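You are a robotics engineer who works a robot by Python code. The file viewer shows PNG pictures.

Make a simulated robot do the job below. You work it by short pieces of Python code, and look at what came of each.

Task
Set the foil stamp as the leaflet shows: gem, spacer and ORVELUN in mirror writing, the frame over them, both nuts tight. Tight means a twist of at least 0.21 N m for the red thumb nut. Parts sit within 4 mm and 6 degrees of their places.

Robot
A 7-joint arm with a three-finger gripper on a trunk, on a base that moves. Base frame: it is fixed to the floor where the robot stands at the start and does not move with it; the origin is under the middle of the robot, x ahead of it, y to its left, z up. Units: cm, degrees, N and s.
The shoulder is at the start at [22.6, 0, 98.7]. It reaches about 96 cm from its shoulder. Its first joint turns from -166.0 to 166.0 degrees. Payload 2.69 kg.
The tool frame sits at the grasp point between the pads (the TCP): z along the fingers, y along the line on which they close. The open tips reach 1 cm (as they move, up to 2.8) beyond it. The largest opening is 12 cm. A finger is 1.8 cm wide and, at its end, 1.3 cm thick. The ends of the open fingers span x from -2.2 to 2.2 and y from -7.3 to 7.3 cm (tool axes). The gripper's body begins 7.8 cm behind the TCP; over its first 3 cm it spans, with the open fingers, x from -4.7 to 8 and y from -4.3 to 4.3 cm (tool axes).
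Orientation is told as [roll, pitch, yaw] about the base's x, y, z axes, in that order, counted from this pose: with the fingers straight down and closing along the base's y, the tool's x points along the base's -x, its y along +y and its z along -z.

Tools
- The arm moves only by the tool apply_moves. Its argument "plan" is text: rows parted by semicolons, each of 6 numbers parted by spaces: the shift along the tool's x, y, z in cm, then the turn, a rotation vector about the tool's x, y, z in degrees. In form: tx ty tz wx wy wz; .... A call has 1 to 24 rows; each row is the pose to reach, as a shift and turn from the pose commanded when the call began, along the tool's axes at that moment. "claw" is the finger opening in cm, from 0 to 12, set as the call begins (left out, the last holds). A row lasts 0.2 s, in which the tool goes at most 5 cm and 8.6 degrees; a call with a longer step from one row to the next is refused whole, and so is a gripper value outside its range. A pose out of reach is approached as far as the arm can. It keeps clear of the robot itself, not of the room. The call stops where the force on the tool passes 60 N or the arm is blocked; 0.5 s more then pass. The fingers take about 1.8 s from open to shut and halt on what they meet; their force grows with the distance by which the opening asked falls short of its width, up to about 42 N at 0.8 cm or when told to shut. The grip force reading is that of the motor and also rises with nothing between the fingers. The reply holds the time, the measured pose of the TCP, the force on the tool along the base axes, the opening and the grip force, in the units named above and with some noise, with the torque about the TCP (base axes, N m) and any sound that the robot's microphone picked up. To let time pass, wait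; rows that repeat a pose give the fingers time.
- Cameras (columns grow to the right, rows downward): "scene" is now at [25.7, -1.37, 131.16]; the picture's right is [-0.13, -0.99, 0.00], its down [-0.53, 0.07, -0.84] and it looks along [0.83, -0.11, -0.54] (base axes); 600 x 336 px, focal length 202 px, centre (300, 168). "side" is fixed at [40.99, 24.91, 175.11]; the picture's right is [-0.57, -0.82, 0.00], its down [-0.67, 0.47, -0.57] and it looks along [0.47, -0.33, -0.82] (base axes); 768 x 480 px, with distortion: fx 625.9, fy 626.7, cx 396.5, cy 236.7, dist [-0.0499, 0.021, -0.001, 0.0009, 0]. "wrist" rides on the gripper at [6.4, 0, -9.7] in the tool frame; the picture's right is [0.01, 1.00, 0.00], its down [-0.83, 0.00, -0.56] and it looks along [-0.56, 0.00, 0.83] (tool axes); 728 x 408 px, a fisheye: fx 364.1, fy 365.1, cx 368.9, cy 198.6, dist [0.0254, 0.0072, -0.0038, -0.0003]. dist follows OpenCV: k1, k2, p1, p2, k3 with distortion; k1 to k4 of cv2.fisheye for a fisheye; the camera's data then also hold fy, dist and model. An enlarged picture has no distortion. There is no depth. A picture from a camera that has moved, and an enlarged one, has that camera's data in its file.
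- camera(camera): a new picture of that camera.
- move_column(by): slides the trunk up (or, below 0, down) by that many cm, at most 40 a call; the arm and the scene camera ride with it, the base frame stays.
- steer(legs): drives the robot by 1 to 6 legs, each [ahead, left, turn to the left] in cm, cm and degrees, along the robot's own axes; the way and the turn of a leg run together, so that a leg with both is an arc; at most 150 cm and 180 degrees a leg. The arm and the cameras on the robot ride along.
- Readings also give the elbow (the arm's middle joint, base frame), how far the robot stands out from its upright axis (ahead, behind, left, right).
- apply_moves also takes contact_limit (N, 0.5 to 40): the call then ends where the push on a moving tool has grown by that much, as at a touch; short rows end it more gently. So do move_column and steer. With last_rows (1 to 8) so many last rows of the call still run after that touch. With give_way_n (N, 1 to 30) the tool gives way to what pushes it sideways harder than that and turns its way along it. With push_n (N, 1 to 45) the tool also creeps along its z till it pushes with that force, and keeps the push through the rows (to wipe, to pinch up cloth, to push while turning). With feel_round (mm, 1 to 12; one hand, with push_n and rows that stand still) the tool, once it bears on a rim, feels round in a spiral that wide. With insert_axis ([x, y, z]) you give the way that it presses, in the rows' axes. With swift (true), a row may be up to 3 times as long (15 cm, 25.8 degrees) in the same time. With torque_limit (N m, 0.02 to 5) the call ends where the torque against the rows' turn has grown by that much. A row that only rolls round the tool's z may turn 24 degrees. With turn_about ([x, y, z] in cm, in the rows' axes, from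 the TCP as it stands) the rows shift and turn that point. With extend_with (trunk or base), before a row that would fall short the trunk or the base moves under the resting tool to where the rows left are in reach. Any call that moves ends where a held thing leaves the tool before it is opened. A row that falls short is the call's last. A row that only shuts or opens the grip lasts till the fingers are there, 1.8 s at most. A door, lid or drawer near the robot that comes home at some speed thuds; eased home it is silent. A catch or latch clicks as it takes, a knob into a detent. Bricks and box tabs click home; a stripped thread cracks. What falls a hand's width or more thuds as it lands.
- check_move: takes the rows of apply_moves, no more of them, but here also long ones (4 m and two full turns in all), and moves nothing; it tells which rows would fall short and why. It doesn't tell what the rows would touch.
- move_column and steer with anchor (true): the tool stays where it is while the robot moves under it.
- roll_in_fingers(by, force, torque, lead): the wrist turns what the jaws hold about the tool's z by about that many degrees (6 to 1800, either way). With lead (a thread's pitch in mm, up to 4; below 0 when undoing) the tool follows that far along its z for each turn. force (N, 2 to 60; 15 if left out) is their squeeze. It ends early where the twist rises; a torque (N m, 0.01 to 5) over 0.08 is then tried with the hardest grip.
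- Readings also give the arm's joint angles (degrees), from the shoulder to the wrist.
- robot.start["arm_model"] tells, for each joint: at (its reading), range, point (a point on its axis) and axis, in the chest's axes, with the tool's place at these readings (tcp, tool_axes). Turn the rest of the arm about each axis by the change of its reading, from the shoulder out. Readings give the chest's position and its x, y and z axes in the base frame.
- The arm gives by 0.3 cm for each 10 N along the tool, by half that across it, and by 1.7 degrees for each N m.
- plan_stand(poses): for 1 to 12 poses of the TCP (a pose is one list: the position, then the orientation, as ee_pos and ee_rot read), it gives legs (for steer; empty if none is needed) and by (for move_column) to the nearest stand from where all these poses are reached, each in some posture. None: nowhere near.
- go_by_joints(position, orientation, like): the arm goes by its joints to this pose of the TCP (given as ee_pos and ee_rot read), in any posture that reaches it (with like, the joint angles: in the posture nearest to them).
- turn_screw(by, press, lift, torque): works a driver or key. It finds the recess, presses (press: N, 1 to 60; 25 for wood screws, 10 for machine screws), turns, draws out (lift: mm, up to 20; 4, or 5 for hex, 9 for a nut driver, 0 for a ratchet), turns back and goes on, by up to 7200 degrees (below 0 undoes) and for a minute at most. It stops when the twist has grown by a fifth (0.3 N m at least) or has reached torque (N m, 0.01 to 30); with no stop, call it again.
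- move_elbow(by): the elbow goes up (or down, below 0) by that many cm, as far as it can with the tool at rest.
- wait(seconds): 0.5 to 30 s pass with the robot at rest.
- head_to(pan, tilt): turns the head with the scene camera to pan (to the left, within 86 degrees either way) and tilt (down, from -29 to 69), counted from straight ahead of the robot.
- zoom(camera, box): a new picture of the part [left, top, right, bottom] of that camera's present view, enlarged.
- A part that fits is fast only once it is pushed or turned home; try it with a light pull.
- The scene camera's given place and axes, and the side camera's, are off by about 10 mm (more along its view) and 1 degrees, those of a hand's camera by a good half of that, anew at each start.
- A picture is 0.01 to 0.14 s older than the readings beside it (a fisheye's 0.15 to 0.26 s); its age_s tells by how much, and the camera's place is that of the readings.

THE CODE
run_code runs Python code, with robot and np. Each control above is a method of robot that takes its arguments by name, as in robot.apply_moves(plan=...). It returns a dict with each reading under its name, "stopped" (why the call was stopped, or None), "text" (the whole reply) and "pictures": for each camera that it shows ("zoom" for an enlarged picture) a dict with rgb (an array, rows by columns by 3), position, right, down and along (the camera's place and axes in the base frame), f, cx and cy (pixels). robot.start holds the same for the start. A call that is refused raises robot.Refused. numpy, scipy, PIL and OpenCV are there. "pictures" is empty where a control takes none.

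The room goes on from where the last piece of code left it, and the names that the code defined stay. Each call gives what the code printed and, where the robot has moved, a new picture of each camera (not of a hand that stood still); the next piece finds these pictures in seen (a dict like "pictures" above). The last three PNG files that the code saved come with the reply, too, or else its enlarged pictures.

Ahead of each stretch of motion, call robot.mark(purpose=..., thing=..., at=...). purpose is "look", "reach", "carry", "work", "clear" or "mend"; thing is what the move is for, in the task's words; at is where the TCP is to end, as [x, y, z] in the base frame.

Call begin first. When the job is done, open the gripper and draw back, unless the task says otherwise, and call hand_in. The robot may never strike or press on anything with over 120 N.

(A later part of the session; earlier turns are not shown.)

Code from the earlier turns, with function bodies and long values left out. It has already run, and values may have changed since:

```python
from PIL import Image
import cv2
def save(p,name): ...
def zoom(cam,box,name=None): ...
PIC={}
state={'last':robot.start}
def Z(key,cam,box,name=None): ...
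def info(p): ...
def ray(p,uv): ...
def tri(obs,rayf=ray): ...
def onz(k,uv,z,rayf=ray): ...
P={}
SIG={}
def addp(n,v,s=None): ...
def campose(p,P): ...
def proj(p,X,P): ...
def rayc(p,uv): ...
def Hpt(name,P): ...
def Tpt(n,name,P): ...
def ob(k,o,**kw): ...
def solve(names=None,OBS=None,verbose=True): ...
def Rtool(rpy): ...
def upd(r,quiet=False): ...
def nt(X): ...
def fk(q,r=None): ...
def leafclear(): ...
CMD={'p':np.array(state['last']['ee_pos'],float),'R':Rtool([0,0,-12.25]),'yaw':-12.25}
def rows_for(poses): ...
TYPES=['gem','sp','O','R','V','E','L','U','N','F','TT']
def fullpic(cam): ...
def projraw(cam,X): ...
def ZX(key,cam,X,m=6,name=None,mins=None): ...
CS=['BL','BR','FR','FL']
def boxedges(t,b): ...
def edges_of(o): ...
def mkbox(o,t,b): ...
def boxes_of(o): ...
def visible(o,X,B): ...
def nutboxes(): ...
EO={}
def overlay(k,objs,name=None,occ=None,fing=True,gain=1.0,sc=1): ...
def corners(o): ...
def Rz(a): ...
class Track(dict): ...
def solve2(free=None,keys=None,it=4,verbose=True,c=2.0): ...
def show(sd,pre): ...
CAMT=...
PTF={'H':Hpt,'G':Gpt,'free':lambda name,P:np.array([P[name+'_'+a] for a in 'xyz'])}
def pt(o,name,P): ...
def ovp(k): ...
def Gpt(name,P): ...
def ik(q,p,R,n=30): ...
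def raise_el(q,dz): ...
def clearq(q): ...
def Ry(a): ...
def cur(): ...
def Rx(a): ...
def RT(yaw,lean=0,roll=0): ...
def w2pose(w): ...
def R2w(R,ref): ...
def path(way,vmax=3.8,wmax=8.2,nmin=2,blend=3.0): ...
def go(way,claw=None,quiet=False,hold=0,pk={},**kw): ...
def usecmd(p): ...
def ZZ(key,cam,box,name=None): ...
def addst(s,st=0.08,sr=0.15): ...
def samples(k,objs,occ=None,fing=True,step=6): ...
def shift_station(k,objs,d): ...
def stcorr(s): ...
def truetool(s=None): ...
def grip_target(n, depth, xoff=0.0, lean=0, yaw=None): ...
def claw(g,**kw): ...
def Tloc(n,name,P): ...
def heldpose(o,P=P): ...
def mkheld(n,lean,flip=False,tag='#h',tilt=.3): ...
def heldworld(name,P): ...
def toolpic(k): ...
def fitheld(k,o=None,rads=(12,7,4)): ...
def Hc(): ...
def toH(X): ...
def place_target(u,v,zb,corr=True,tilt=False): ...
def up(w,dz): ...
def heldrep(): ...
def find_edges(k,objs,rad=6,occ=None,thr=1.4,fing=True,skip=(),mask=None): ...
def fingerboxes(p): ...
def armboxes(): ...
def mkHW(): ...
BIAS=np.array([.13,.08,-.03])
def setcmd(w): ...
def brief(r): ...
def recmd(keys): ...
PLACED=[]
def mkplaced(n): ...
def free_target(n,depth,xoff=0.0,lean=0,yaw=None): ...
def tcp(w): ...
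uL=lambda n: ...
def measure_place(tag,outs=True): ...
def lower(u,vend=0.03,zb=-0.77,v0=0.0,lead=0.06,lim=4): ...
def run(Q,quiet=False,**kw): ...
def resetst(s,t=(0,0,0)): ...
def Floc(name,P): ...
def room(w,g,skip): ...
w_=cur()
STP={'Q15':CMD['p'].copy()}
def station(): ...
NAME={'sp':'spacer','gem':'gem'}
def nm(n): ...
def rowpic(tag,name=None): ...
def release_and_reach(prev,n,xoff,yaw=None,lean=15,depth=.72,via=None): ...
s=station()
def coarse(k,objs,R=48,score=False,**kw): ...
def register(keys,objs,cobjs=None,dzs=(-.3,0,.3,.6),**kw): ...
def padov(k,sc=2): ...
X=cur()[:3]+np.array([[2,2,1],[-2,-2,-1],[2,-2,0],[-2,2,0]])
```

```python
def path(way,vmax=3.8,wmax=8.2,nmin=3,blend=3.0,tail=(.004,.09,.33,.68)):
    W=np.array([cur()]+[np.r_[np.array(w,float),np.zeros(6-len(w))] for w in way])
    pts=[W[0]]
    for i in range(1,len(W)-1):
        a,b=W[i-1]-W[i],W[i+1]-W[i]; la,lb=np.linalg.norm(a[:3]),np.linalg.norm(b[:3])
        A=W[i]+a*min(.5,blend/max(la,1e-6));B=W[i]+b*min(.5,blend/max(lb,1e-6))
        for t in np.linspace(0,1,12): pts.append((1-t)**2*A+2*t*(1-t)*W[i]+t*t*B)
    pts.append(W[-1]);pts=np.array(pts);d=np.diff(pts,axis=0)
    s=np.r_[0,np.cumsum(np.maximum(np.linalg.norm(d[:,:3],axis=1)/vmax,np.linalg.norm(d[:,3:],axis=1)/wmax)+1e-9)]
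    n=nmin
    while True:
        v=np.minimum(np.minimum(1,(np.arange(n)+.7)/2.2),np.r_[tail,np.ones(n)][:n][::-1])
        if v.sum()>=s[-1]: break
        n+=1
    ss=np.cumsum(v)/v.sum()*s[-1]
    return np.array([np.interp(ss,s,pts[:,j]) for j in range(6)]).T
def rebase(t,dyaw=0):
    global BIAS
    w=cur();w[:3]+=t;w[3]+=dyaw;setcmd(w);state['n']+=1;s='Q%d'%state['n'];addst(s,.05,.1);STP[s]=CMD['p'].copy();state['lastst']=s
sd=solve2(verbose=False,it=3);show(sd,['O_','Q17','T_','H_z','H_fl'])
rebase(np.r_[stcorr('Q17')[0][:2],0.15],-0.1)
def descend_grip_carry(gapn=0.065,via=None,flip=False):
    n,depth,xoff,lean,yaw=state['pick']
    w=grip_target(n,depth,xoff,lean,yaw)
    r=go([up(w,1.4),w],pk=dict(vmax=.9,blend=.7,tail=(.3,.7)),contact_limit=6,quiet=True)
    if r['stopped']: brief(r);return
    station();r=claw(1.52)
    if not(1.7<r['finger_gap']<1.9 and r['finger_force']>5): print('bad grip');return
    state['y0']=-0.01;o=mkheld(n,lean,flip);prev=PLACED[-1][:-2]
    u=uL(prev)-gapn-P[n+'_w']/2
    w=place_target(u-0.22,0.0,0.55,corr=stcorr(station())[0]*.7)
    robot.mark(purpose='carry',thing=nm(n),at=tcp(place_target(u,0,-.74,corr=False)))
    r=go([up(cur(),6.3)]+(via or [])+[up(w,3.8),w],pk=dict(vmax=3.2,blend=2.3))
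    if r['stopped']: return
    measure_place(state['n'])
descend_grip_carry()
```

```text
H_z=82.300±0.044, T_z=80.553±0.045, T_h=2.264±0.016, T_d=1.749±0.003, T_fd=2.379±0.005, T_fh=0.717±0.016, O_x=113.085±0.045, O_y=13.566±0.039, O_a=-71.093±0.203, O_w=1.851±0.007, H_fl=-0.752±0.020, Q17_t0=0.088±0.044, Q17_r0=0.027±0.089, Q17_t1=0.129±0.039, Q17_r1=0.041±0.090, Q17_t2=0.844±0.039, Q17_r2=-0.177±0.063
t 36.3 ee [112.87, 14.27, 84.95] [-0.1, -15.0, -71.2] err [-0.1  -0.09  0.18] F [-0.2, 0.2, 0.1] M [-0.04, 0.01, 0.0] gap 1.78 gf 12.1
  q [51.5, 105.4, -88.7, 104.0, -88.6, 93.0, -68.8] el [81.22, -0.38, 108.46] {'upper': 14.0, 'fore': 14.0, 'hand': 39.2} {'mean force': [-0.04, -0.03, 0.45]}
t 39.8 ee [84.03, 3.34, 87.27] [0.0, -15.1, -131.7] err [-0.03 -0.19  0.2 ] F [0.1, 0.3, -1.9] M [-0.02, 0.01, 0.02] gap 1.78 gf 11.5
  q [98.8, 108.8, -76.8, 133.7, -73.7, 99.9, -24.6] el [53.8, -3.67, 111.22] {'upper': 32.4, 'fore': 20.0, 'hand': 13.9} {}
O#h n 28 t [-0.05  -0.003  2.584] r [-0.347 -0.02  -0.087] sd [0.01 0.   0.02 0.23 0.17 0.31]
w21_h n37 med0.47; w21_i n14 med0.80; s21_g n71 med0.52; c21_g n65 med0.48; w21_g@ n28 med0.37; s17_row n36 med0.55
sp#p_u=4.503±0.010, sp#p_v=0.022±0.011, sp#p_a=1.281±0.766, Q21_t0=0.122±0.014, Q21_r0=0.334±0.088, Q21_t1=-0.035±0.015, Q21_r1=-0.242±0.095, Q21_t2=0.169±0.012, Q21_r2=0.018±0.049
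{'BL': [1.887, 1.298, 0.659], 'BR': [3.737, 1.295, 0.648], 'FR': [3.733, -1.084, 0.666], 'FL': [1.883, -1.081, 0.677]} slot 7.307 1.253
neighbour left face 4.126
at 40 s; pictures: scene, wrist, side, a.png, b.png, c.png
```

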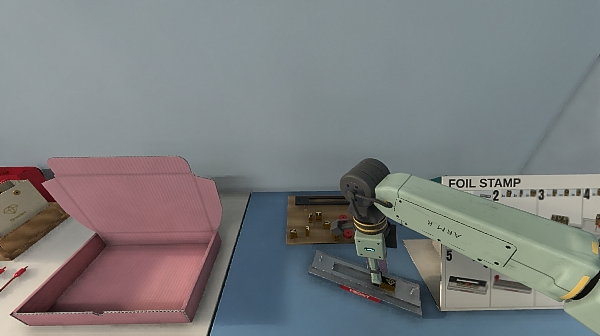

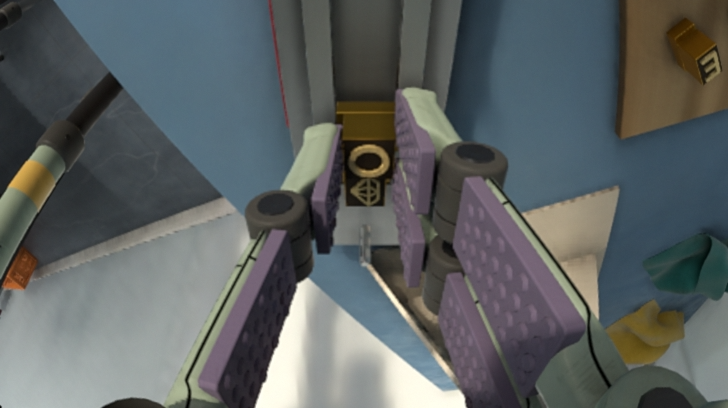

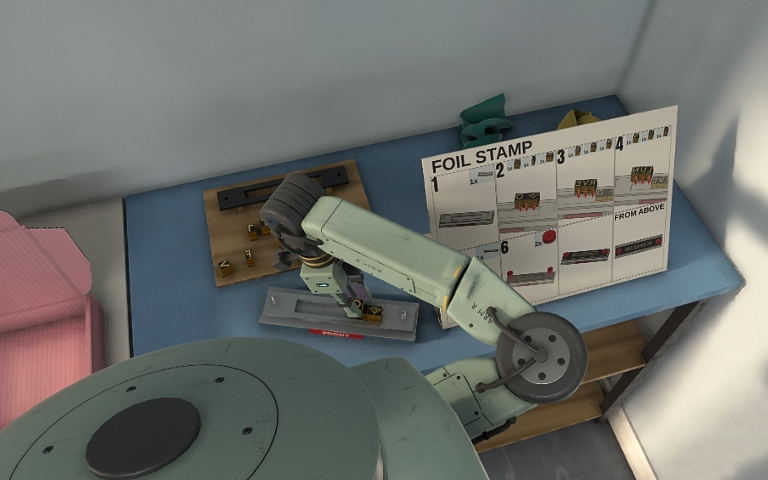

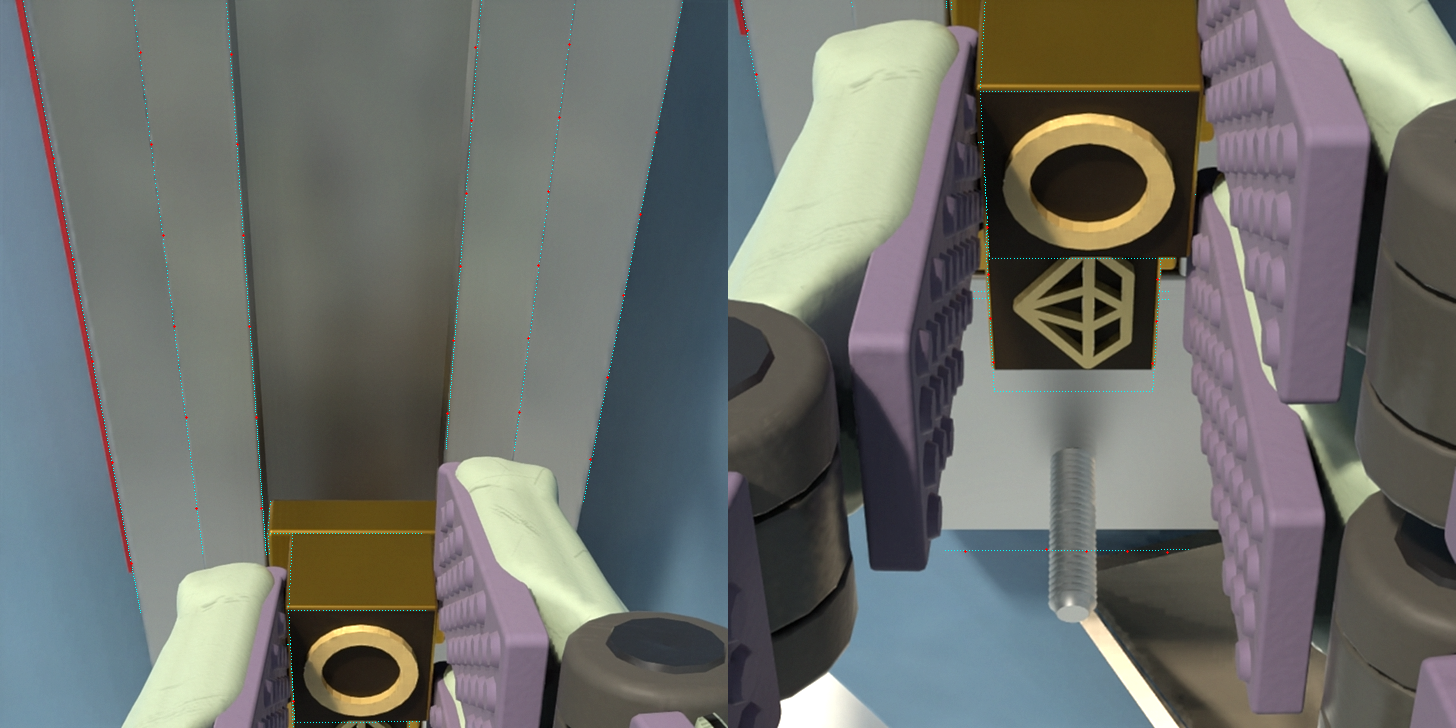

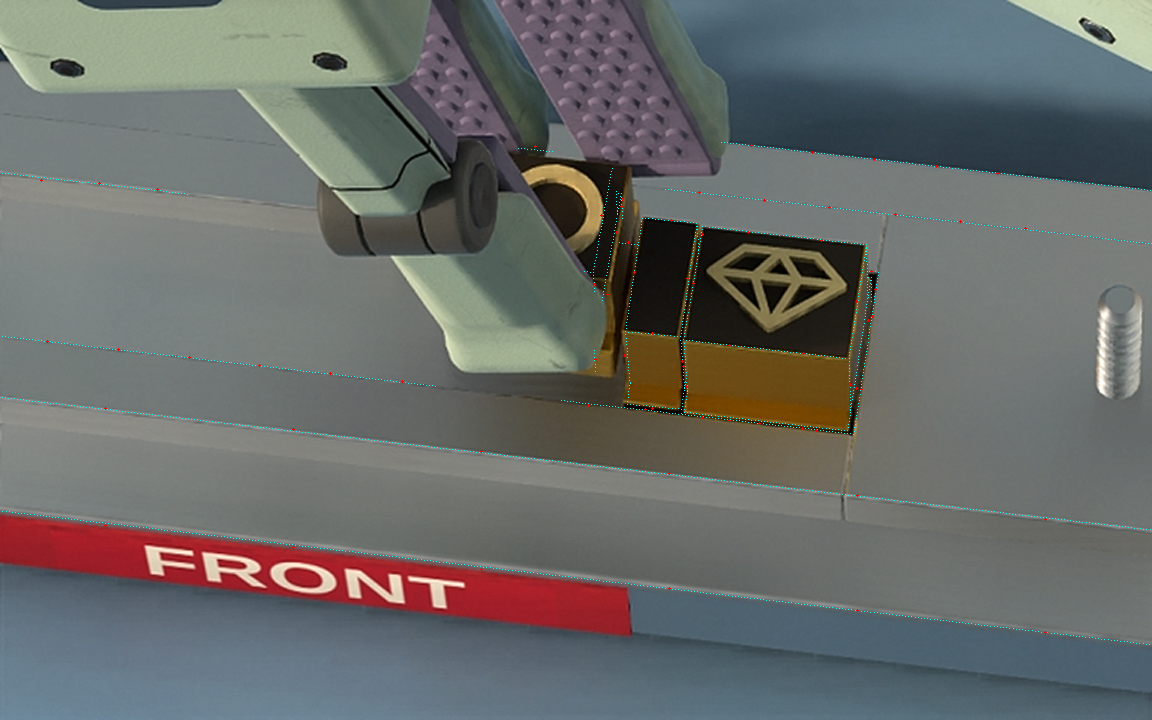

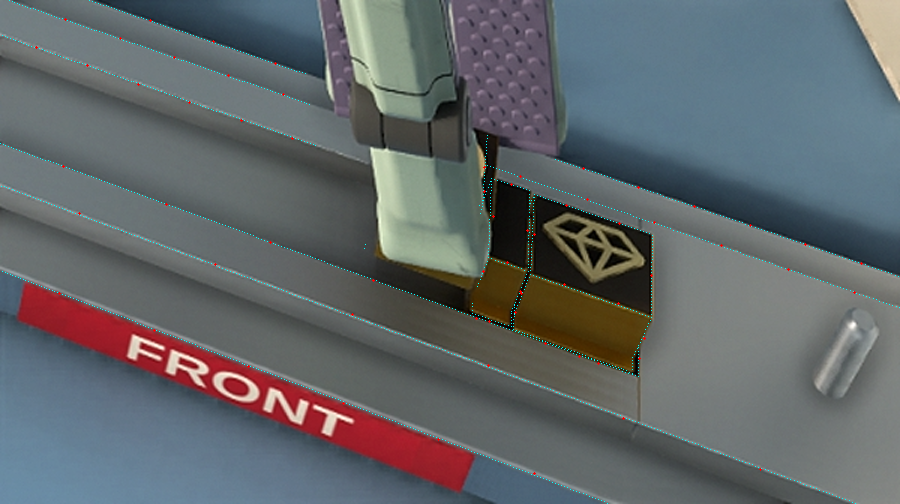

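```python
def grads(p,sg=2.2):
    if 'gx' not in p:
        im=cv2.GaussianBlur(np.log(np.asarray(p['rgb'],np.float32)+15),(0,0),sg);p['gx']=cv2.Sobel(im,cv2.CV_32F,1,0);p['gy']=cv2.Sobel(im,cv2.CV_32F,0,1)
    return p['gx'],p['gy']
def samples3(k,objs,occ=None,step=8):
    p=PIC[k];o,Rc=campose(p,P);h,w=p['rgb'].shape[:2]
    B=sum([boxes_of(x) for x in set(list(objs)+list(occ or []))],[])+fingerboxes(p)+p.get('occb',[]);XX=[];N=[]
    for ob_ in objs:
        for a,b in edges_of(ob_):
            A,Bp=pt(ob_,a,P),pt(ob_,b,P);X=np.linspace(A,Bp,int(max(20,np.linalg.norm(A-Bp)*20)));uv=proj(p,X,P)
            ok=visible(o,X,B)&(uv[:,0]>0)&(uv[:,0]<w)&(uv[:,1]>0)&(uv[:,1]<h)&((X-o)@Rc[:,2]>1)
            if ok.sum()<3: continue
            i=np.flatnonzero(ok);d=uv[i[-1]]-uv[i[0]];L=np.linalg.norm(d)
            if L<8: continue
            i=i[np.linspace(0,len(i)-1,int(np.clip(L*len(i)/(i[-1]-i[0]+1)/step,2,14))).astype(int)]
            XX+=list(X[i]);N+=[np.array([-d[1],d[0]])/L]*len(i)
    return np.array(XX),np.array(N)
def grid_station(s,items,ru=.45,rv=.24,rz=.3):
    T=np.stack(np.meshgrid(np.arange(-ru,ru+.01,.03),np.arange(-rv,rv+.01,.03),np.arange(-rz,rz+.01,.05)),-1).reshape(-1,3)@Rz(P['H_a']).T;S=np.zeros(len(T))
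    for k,objs,occ,sign,wt in items:
        X,N=samples3(k,objs,occ)
        if len(X)<3: continue
        gx,gy=grads(PIC[k]);h,w=gx.shape[:2];uv=proj(PIC[k],(X[None]+sign*T[:,None]).reshape(-1,3),P).reshape(len(T),-1,2)
        u=np.clip(uv[...,0].astype(int),0,w-1);v=np.clip(uv[...,1].astype(int),0,h-1)
        S+=wt*np.sqrt(np.linalg.norm(gx[v,u]*N[None,:,:1]+gy[v,u]*N[None,:,1:],axis=2)).sum(1)
        PIC[k].pop('gx');PIC[k].pop('gy')
    t=T[S.argmax()]
    for i in range(3): addp(f'{s}_t{i}',P[f'{s}_t{i}']+t[i],.2)
def measure_place(tag,outs=True):
    o=state['held'];s=station();hw=mkHW()
    for k in EO:
        if k.endswith('@'): EO[k]=[e for e in EO[k] if e[0]!=o]
    kg,kh,kh2,ks,kc=[f'{a}{tag}_{b}' for a,b in('wg','wh','wi','sg','cg')]
    ZZ(kg,'wrist',[305,75,430,200]);ZZ(kh,'wrist',[255,0,485,130]);ZZ(kh2,'wrist',[285,130,455,310])
    X=corners(hw);X=np.r_[X,X+Rz(P['H_a'])@[3,0,0],X+Rz(P['H_a'])@[-2,-2,-2]]
    ZX(ks,'side',X,8);ZX(kc,'scene',X,4)
    for k in(ks,kc): PIC[k]['occb']=armboxes()
    for k in(kg,kh,kh2): PIC[k]['sig']=1.4
    kk=toolpic(kg);d=coarse(kk,[o],R=40);t0=heldpose(o)[0];_,Rc=campose(PIC[kk],P);dt=Rc[:,:2]@d*np.linalg.norm(t0-CAMT['position'])*.93/PIC[kk]['f']
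    for i in range(3): P[f'{o}_t{i}']+=float(dt[i])
    kk=fitheld(kg,rads=(8,5,4));nb=PLACED[-5:]
    grid_station(s,[(kh,['H']+nb,[hw],-1,1),(kh2,['H']+nb,[hw]+PLACED,-1,1),(ks,[hw],PLACED+['H'],1,2),(kc,[hw],PLACED+['H'],1,1.5)])
    for rad in(6,4):
        for k in(kh,kh2): find_edges(k,['H']+nb,rad=rad,occ=[hw]+PLACED,thr=.9)
        for k in(ks,kc): find_edges(k,['H',hw]+nb,rad=min(rad,4 if k==ks else 3),occ=PLACED)
        solve2(free=lambda n:n.startswith(s+'_'),keys=[kh,kh2,ks,kc],it=3,verbose=False)
    sd=solve2(free=lambda n:n.startswith((s+'_',o+'_')+tuple(x+'_' for x in nb[-1:])),keys=[kh,kh2,ks,kc,kk]+state.get('rowkeys',[]))
    show(sd,[s+'_',nb[-1]]);heldrep();n=nb[-1][:-2];print('neighbour left face',round(uL(n),3))
    if outs:
        Image.fromarray(np.hstack([overlay(kh,['H',hw]+nb,gain=1.3),overlay(kh2,['H',hw]+PLACED,gain=1.3)])).save('a.png')
        overlay(ks,['H',hw]+PLACED,'b.png',sc=1.5,gain=1.3)
    return sd
s=station()
for i in range(3): addp(f'{s}_r{i}',0,.1);addp(f'{s}_t{i}',0,.2)
sd=measure_place(21)
```

```text
O#h n 30 t [-0.052 -0.006  2.588] r [-0.187 -0.007  0.124] sd [0.01 0.   0.02 0.21 0.17 0.28]
w21_h n37 med0.39; w21_i n16 med0.30; s21_g n69 med0.59; c21_g n65 med0.46; w21_g@ n30 med0.44; s17_row n36 med0.55
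sp#p_u=4.510±0.011, sp#p_v=0.021±0.012, sp#p_a=0.886±0.810, Q21_t0=-0.032±0.012, Q21_r0=-0.093±0.072, Q21_t1=-0.203±0.012, Q21_r1=0.079±0.075, Q21_t2=0.226±0.011, Q21_r2=0.046±0.047
{'BL': [2.123, 1.299, 0.748], 'BR': [3.974, 1.311, 0.752], 'FR': [3.99, -1.068, 0.757], 'FL': [2.139, -1.08, 0.752]} slot 7.307 1.253
neighbour left face 4.133
at 40 s; pictures: a.png, b.png
```

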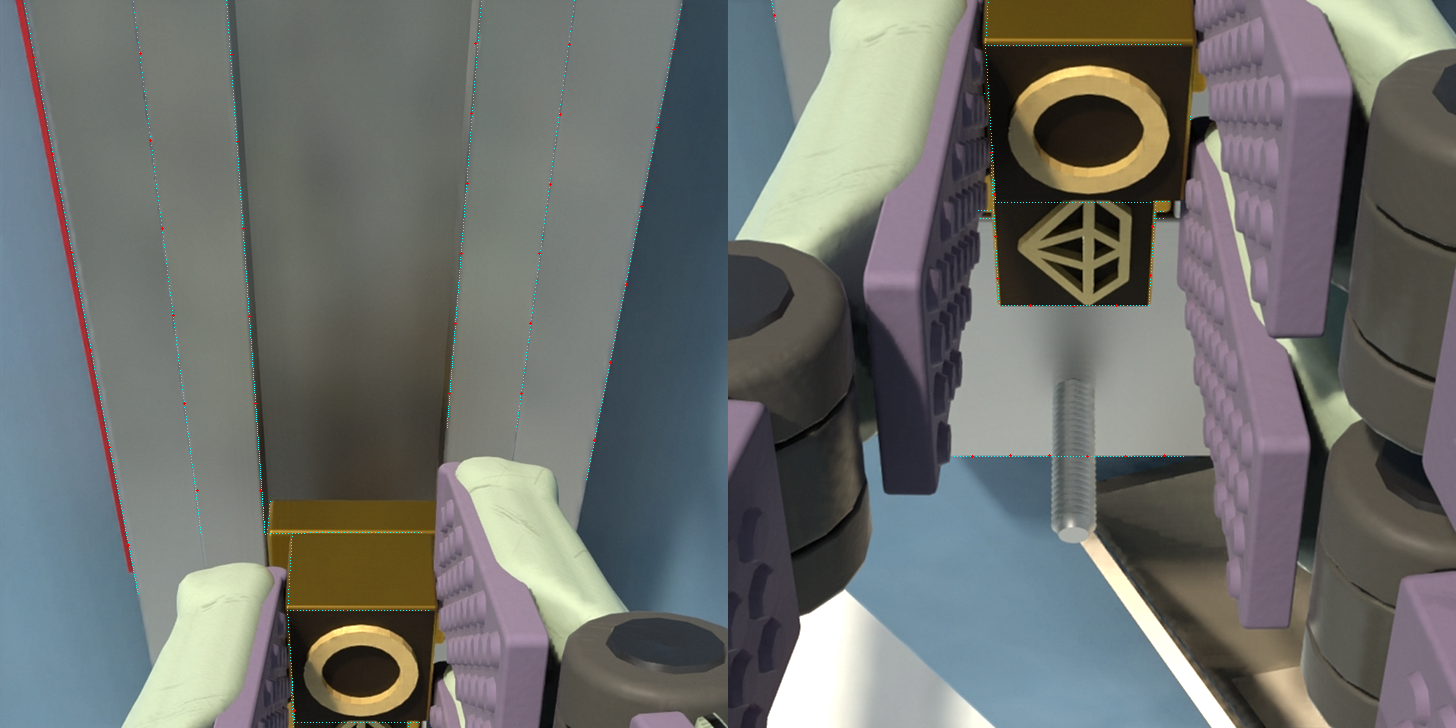

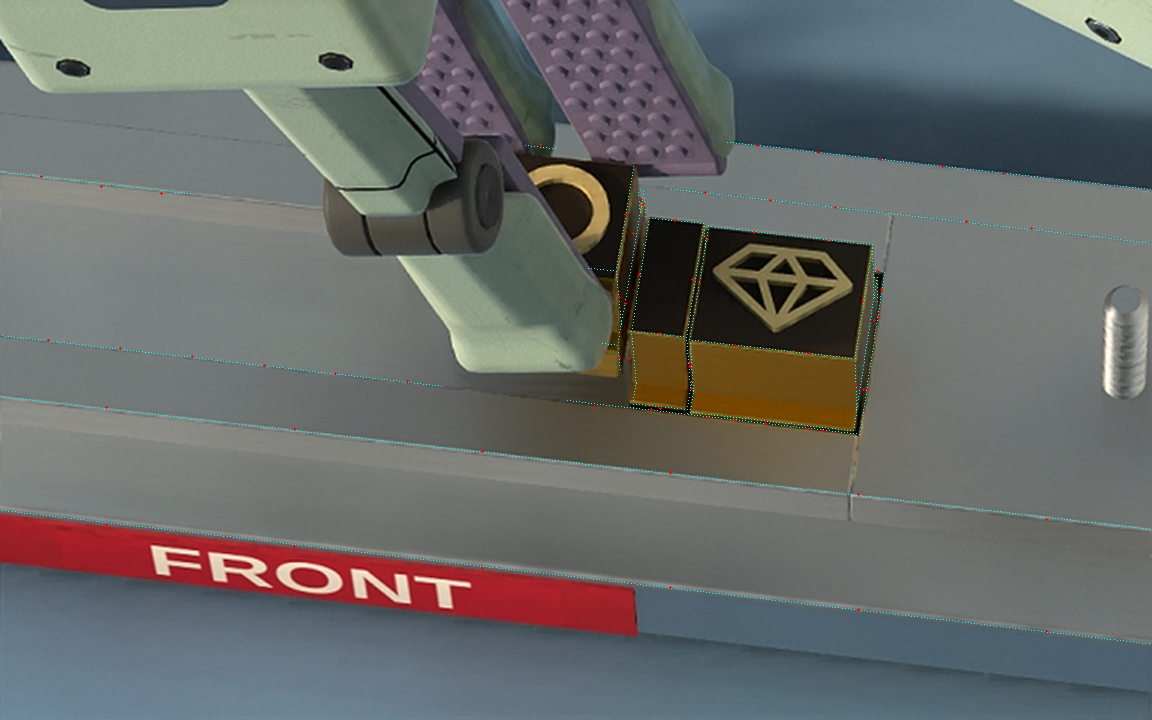

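```python
def lagfit(tag):
    s=station();hw='HW#'+s;addp(s+'_lag',0.0,.2);h2='HWs#'+s
    PTF[h2]=lambda name,P,hw=hw,s=s:pt(hw,name,P)-np.array([0,0,P[s+'_lag']])
    ks,kc=f's{tag}_g',f'c{tag}_g';best=[]
    for lag in np.arange(-.1,.42,.02):
        P[s+'_lag']=float(lag);S=0
        for k in(ks,kc):
            if lag==-.1: PIC[k]['XN']=samples3(k,[h2],PLACED+['H'],step=4)
            X,N=PIC[k]['XN']
            if len(X)<2: continue
            gx,gy=grads(PIC[k],1.2);uv=np.clip(proj(PIC[k],X-[0,0,lag+.1],P).astype(int),0,np.array(gx.shape[1::-1])-1)
            S+=np.sqrt(np.linalg.norm(gx[uv[:,1],uv[:,0]]*N[:,:1]+gy[uv[:,1],uv[:,0]]*N[:,1:],axis=1)).sum()
        best.append((S,lag))
    P[s+'_lag']=float(max(best)[1]);print('lag',round(P[s+'_lag'],2),[round(b[0]) for b in best])
    overlay(ks,['H',h2]+PLACED,'b.png',sc=1.5,gain=1.3)
def stcorr(s): return np.array([P[f'{s}_t{i}'] for i in range(3)])-[0,0,P.get(s+'_lag',0)],np.array([P[f'{s}_r{i}'] for i in range(3)])
lagfit(21)
path.__defaults__=(3.8,8.2,3,3.0,(.001,.006,.09,.33,.68))
def lower(u,vend=0.03,zb=-0.73,v0=0.0,lead=0.05,lim=4):
    W=[place_target(u-lead*1.5,v0,0.28),place_target(u-lead,v0,-0.12),place_target(u-lead*.5,vend,-0.35),place_target(u,vend,zb)]
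    return go(W,pk=dict(vmax=.32,blend=.1,tail=(.1,.4,.75)),contact_limit=lim)
if 0<=P['Q21_lag']<.3:
    r=lower(uL('sp')-0.06-P['O_w']/2,0.025,v0=0.01)
    sd=measure_place(state['n'])
```

```text
lag 0.24 [90, 91, 92, 93, 94, 94, 95, 95, 94, 94, 94, 93, 91, 94, 93, 95, 97, 97, 96, 96, 97, 95, 96, 94, 94, 92]
t 41.4 ee [83.89, 3.4, 86.01] [0.0, -15.1, -132.2] err [-0.03 -0.12  0.18] F [-0.3, 1.4, -0.5] M [-0.01, 0.02, 0.0] gap 1.78 gf 11.7
  q [98.7, 108.2, -78.7, 134.4, -75.3, 99.0, -23.6] el [53.93, -3.84, 111.02] {'upper': 32.1, 'fore': 19.5, 'hand': 13.9} {}
O#h n 28 t [ 0.001 -0.005  2.431] r [ 0.088 -0.685 -0.142] sd [0.01 0.   0.02 0.23 0.17 0.33]
w22_h n36 med0.41; w22_i n30 med0.43; s22_g n60 med0.68; c22_g n59 med0.40; w22_g@ n28 med0.75; s17_row n36 med0.55
sp#p_u=4.499±0.007, sp#p_v=-0.013±0.010, sp#p_a=1.223±0.619, Q22_t0=0.063±0.010, Q22_r0=-0.268±0.060, Q22_t1=-0.101±0.010, Q22_r1=0.200±0.061, Q22_t2=0.070±0.010, Q22_r2=-0.033±0.040
{'BL': [2.026, 1.23, -0.502], 'BR': [3.876, 1.215, -0.471], 'FR': [3.857, -1.164, -0.479], 'FL': [2.007, -1.149, -0.509]} slot 7.307 1.253
neighbour left face 4.121
at 41 s; pictures: scene, wrist, side, a.png, b.png
```

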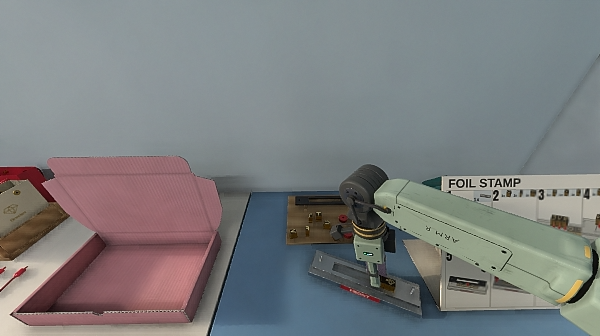

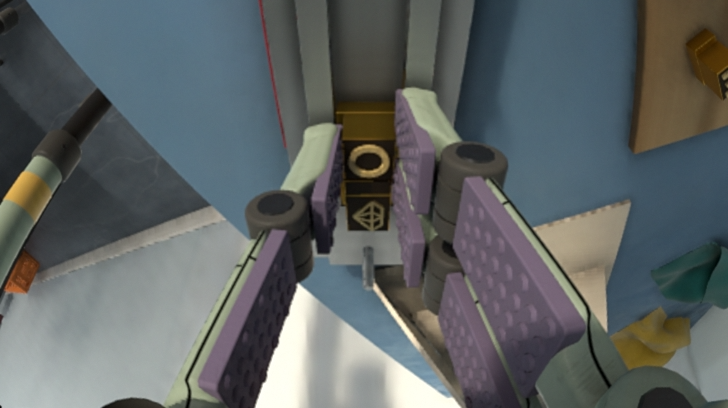

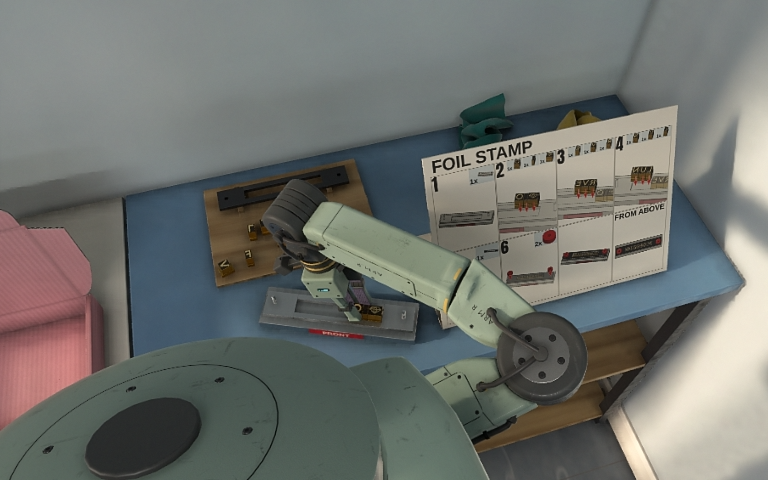

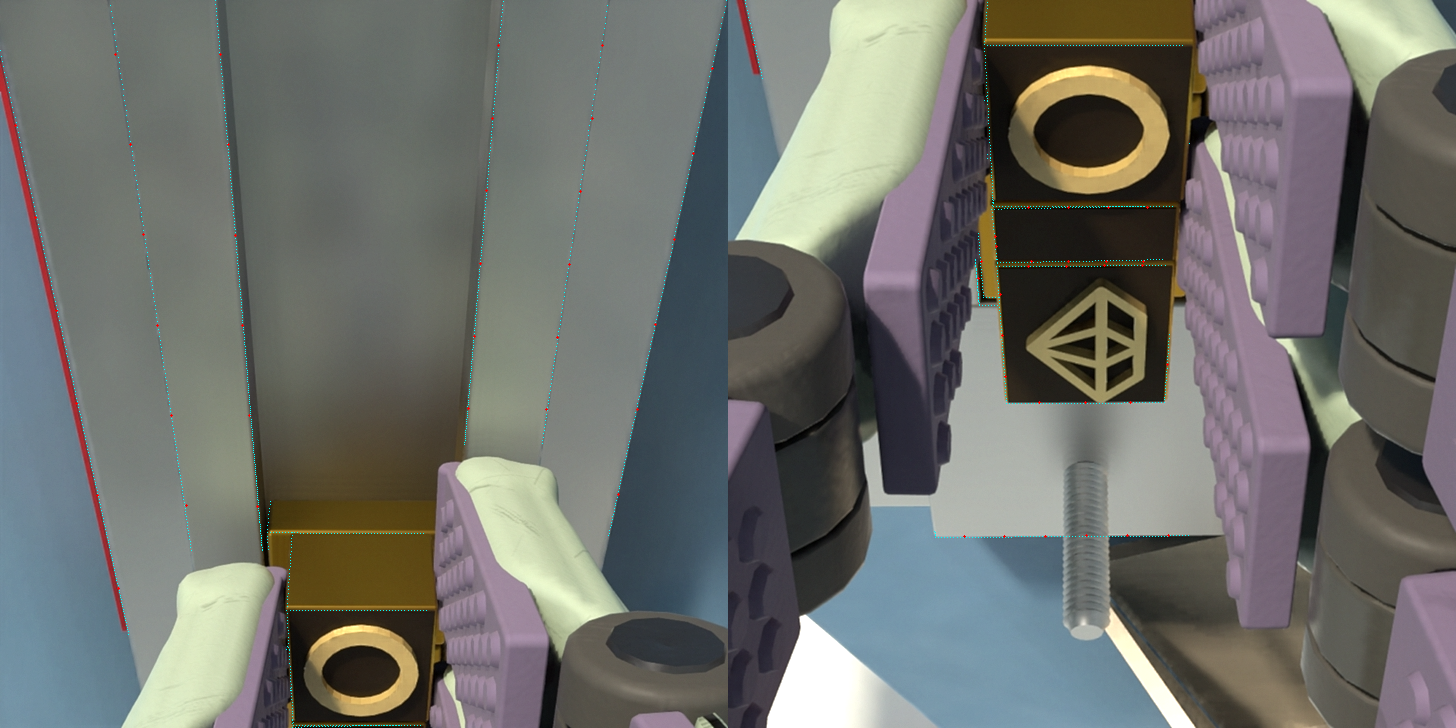

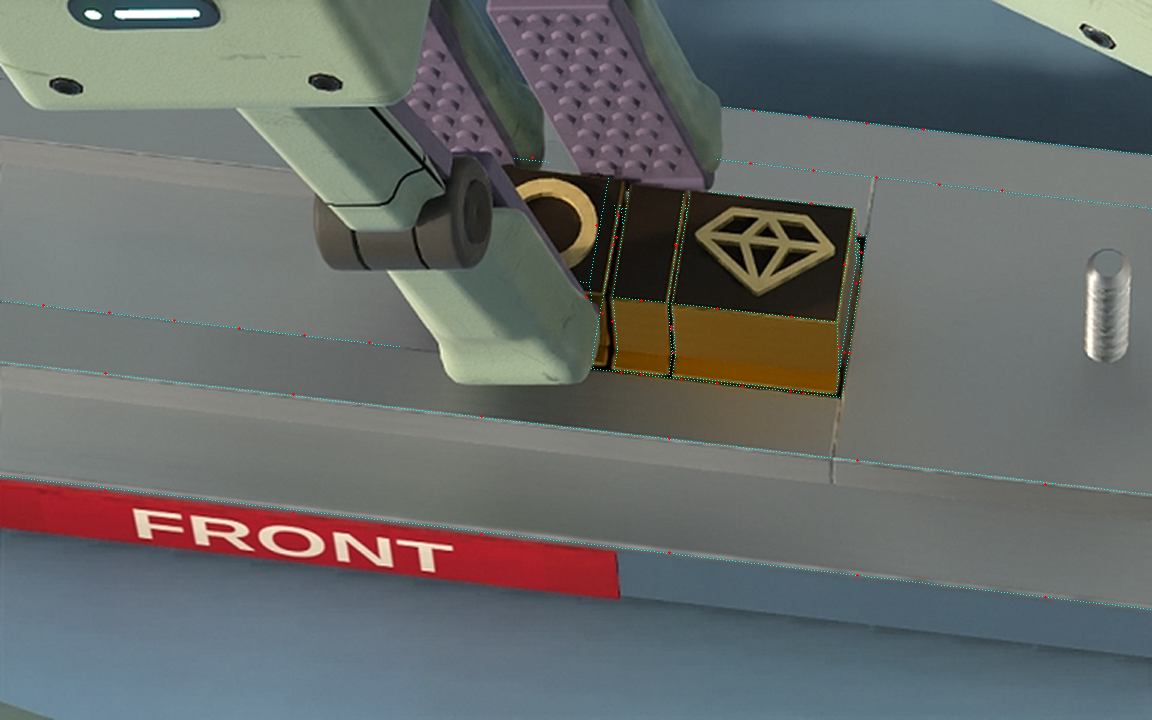

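```python
def measure_down(tag,hov,outs=True):
    o=state['held'];s=station();hw=mkHW()
    kg,kh,kh2,ks,kc=[f'{a}{tag}_{b}' for a,b in('wg','wh','wi','sg','cg')]
    ZZ(kg,'wrist',[305,75,430,200]);ZZ(kh,'wrist',[255,0,485,130]);ZZ(kh2,'wrist',[285,130,455,310])
    X=corners(hw);X=np.r_[X,X+Rz(P['H_a'])@[3,0,0],X+Rz(P['H_a'])@[-2,-2,-1]]
    ZX(ks,'side',X,8);PIC[ks]['occb']=armboxes();nb=PLACED[-5:]
    for k in(kh,kh2): PIC[k]['sig']=1.4
    grid_station(s,[(kh,['H']+nb,[hw],-1,1),(kh2,['H']+nb,[hw]+PLACED,-1,1),(ks,[hw],PLACED+['H'],1,1)],ru=.09,rv=.09,rz=.5 if state['last']['stopped'] else .2)
    for rad in(6,4):
        for k in(kh,kh2): find_edges(k,['H']+nb,rad=rad,occ=[hw]+PLACED,thr=.9)
        find_edges(ks,['H',hw]+nb,rad=3,occ=PLACED)
        sd=solve2(free=lambda n:n.startswith(s+'_'),keys=[kh,kh2,ks],it=3,verbose=False)
    show(sd,[s+'_']);heldrep()
    if outs:
        Image.fromarray(np.hstack([overlay(kh2,['H',hw]+PLACED,gain=1.3)[:720],overlay(ks,['H',hw]+PLACED,sc=1.5,gain=1.3)[:,150:1000]])).save('c.png')
    return toH(np.mean([pt('HW','b_'+c,P) for c in CS],0))[0]
o=state['held'];EO['w22_g@']=[]
for i,v in enumerate([-0.052,-0.006,2.588]): P[f'{o}_t{i}']=v;P[f'{o}_r{i}']=0.
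fitheld('w21_g',rads=(4,))
for i in range(3): addp(f'Q22_r{i}',P[f'Q21_r{i}'],.08);addp(f'Q22_t{i}',stcorr('Q21')[0][i],.06)
c=measure_down(22,21)
if c[2]<-0.6: release_and_reach('O','R',-0.22)
```

```text
O#h n 27 t [-0.055 -0.     2.597] r [-0.36   0.04   0.011] sd [0.01 0.   0.02 0.23 0.17 0.29]
Q22_t0=0.017±0.008, Q22_r0=-0.240±0.059, Q22_t1=-0.145±0.009, Q22_r1=0.137±0.061, Q22_t2=0.028±0.009, Q22_r2=-0.088±0.039
{'BL': [2.18, 1.214, -0.715], 'BR': [4.031, 1.2, -0.711], 'FR': [4.012, -1.179, -0.699], 'FL': [2.161, -1.165, -0.702]} slot 7.307 1.253
placed O 3.0958451658523845 0.01750459444116724
t 44.5 ee [99.22, 6.25, 87.48] [0.2, -15.2, -93.6] err [-0.04  0.09  0.11] F [-0.2, 0.7, -0.5] M [0.03, -0.02, -0.02] gap 2.55 gf 0.1
  q [75.4, 107.3, -81.2, 120.2, -82.9, 97.7, -53.5] el [67.72, -5.08, 109.62] {'upper': 20.9, 'fore': 16.9, 'hand': 24.8} {}
R_x=99.075±0.007, R_y=5.137±0.007, R_a=-93.138±0.228, R_w=1.455±0.006, Q24_t0=-0.026±0.013, Q24_r0=-0.002±0.124, Q24_t1=-0.075±0.022, Q24_r1=0.016±0.107, Q24_t2=0.129±0.024, Q24_r2=-0.100±0.144
row 3.0958451658523845
at 45 s; pictures: scene, wrist, side, c.png, a.png, b.png
```

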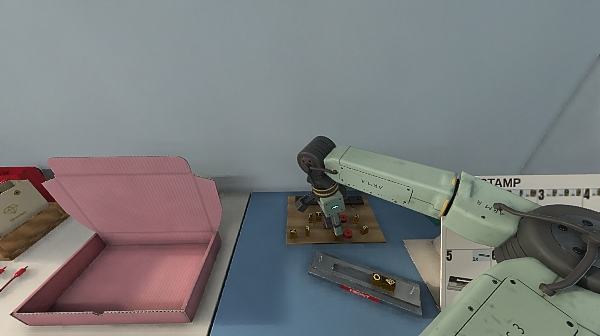

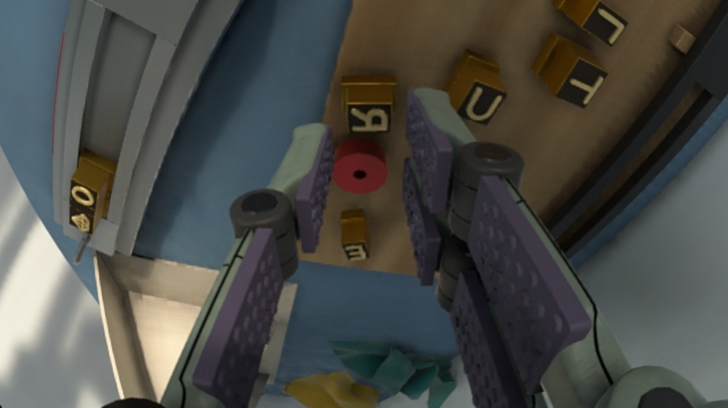

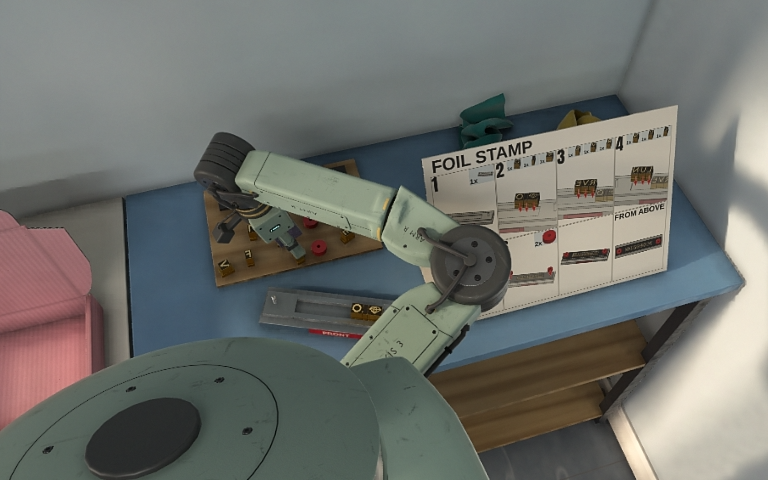

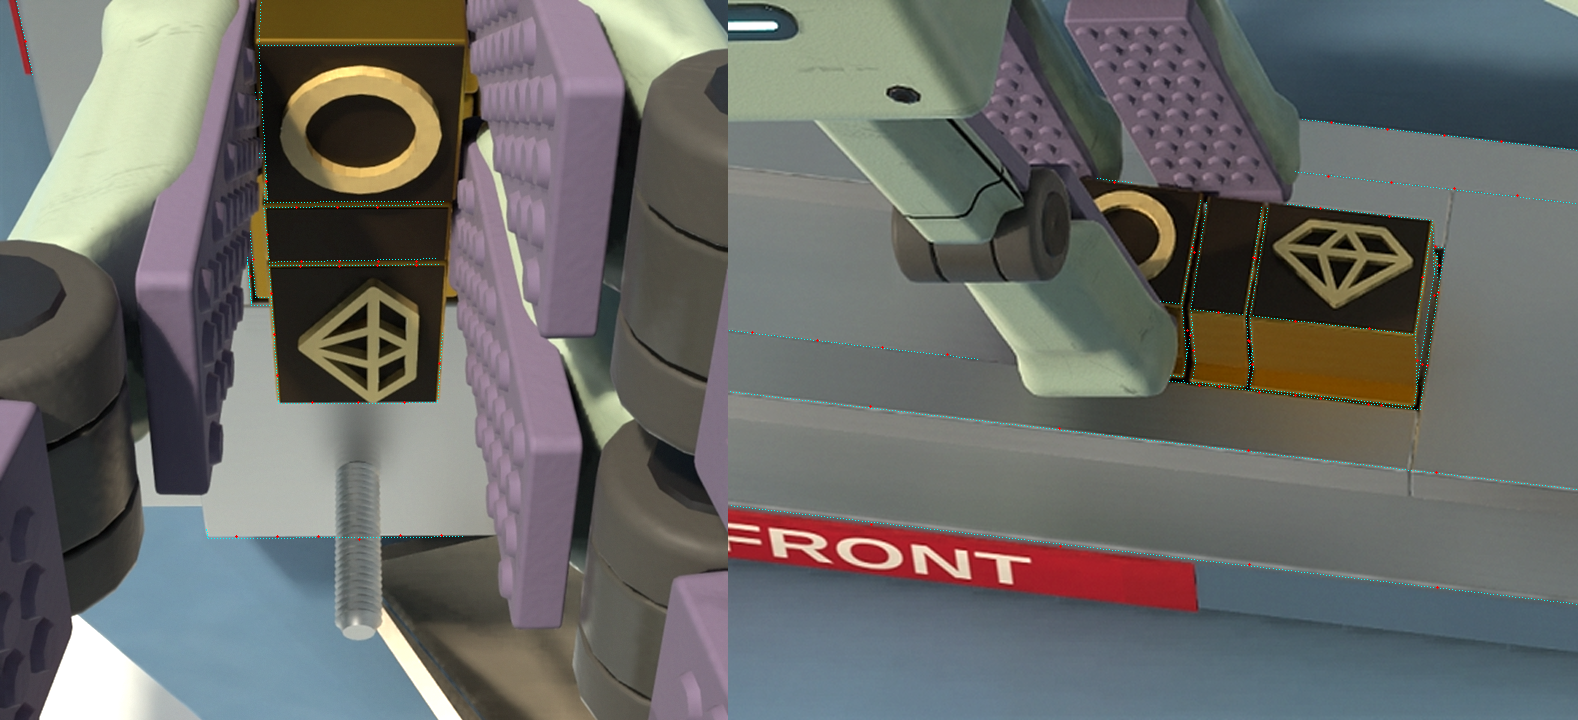

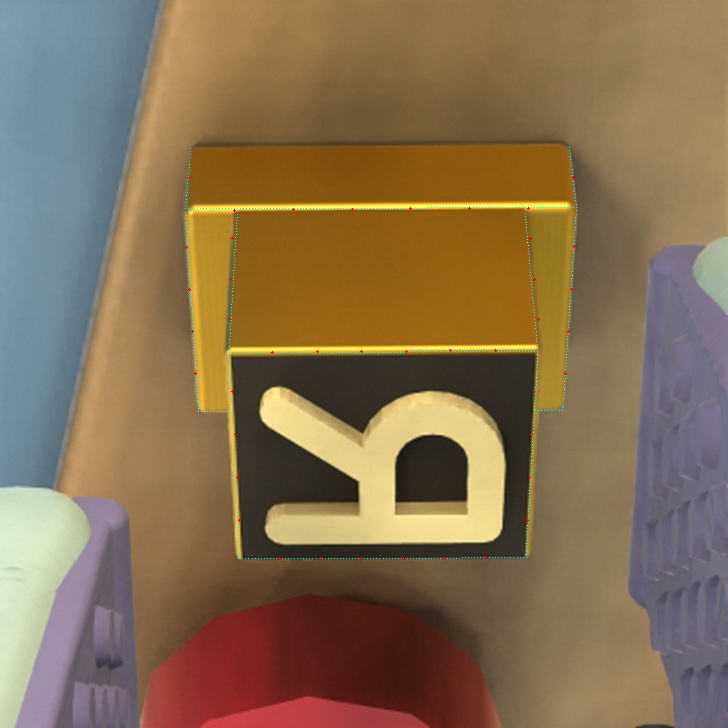

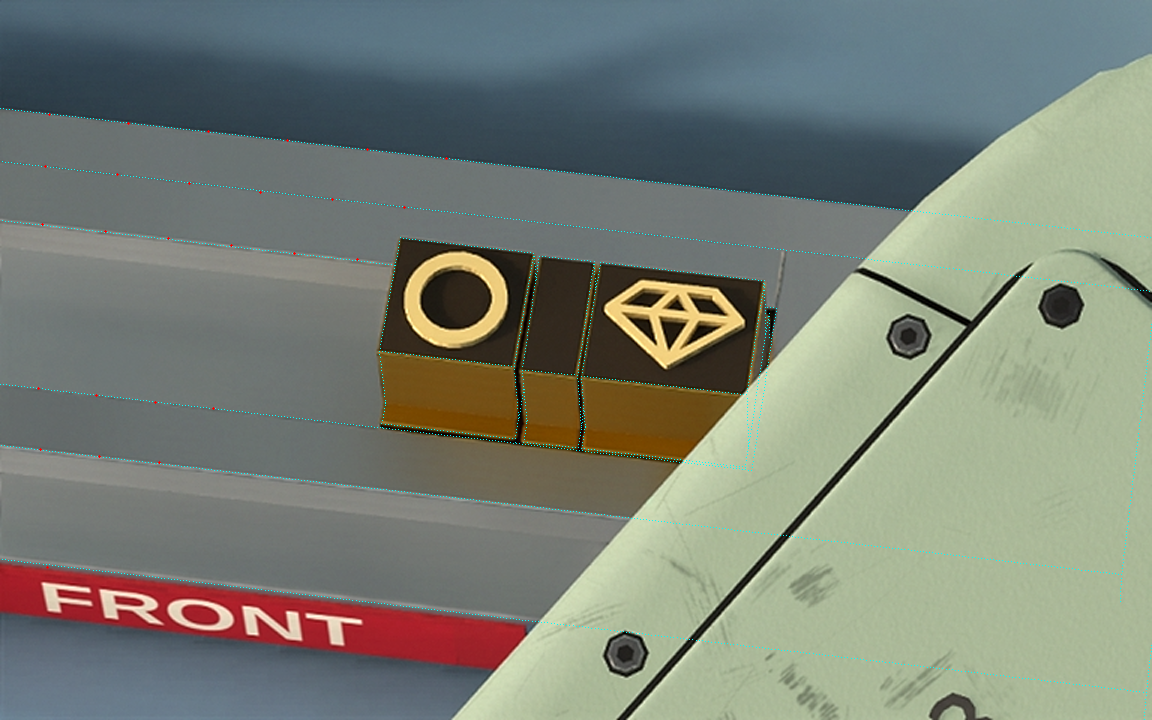

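```python
EO['s24_row']=[]
descend_grip_carry(0.05);lagfit(state['n'])
```

```text
t 46.7 ee [99.19, 6.21, 84.87] [0.2, -15.2, -93.1] err [-0.09 -0.03  0.23] F [-0.2, -0.3, -0.4] M [0.02, 0.0, 0.04] gap 1.79 gf 12.4
  q [75.0, 105.6, -84.3, 121.6, -85.9, 95.7, -52.7] el [68.16, -5.29, 108.7] {'upper': 20.0, 'fore': 16.0, 'hand': 25.5} {'mean force': [-0.4, -0.22, 0.0]}
t 49.4 ee [85.37, 4.97, 87.25] [-0.3, -15.0, -131.8] err [ 0.   -0.06  0.27] F [-0.1, 0.0, -0.8] M [0.03, 0.01, -0.02] gap 1.79 gf 12.3
  q [95.3, 109.8, -77.6, 133.4, -72.5, 99.2, -21.3] el [56.07, -4.18, 111.69] {'upper': 31.2, 'fore': 20.4, 'hand': 15.9} {}
R#h n 26 t [-0.322 -0.008  2.652] r [-0.207  0.208  0.088] sd [0.01 0.   0.02 0.25 0.18 0.36]
w27_h n36 med0.45; w27_i n37 med0.51; s27_g n83 med0.58; c27_g n80 med0.50; w27_g@ n26 med0.84
O#p_u=3.115±0.008, O#p_v=0.012±0.007, O#p_a=-0.565±0.595, Q27_t0=0.026±0.012, Q27_r0=-0.161±0.082, Q27_t1=-0.102±0.013, Q27_r1=0.209±0.087, Q27_t2=0.036±0.011, Q27_r2=-0.063±0.036
{'BL': [0.49, 1.243, 0.501], 'BR': [1.945, 1.241, 0.503], 'FR': [1.942, -1.138, 0.514], 'FL': [0.487, -1.136, 0.512]} slot 7.307 1.253
neighbour left face 2.19
lag 0.34 [73, 74, 75, 77, 77, 77, 76, 76, 74, 76, 76, 76, 78, 80, 82, 84, 84, 85, 86, 86, 85, 85, 86, 86, 84, 84]
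at 49 s; pictures: scene, wrist, side, a.png, b.png
```

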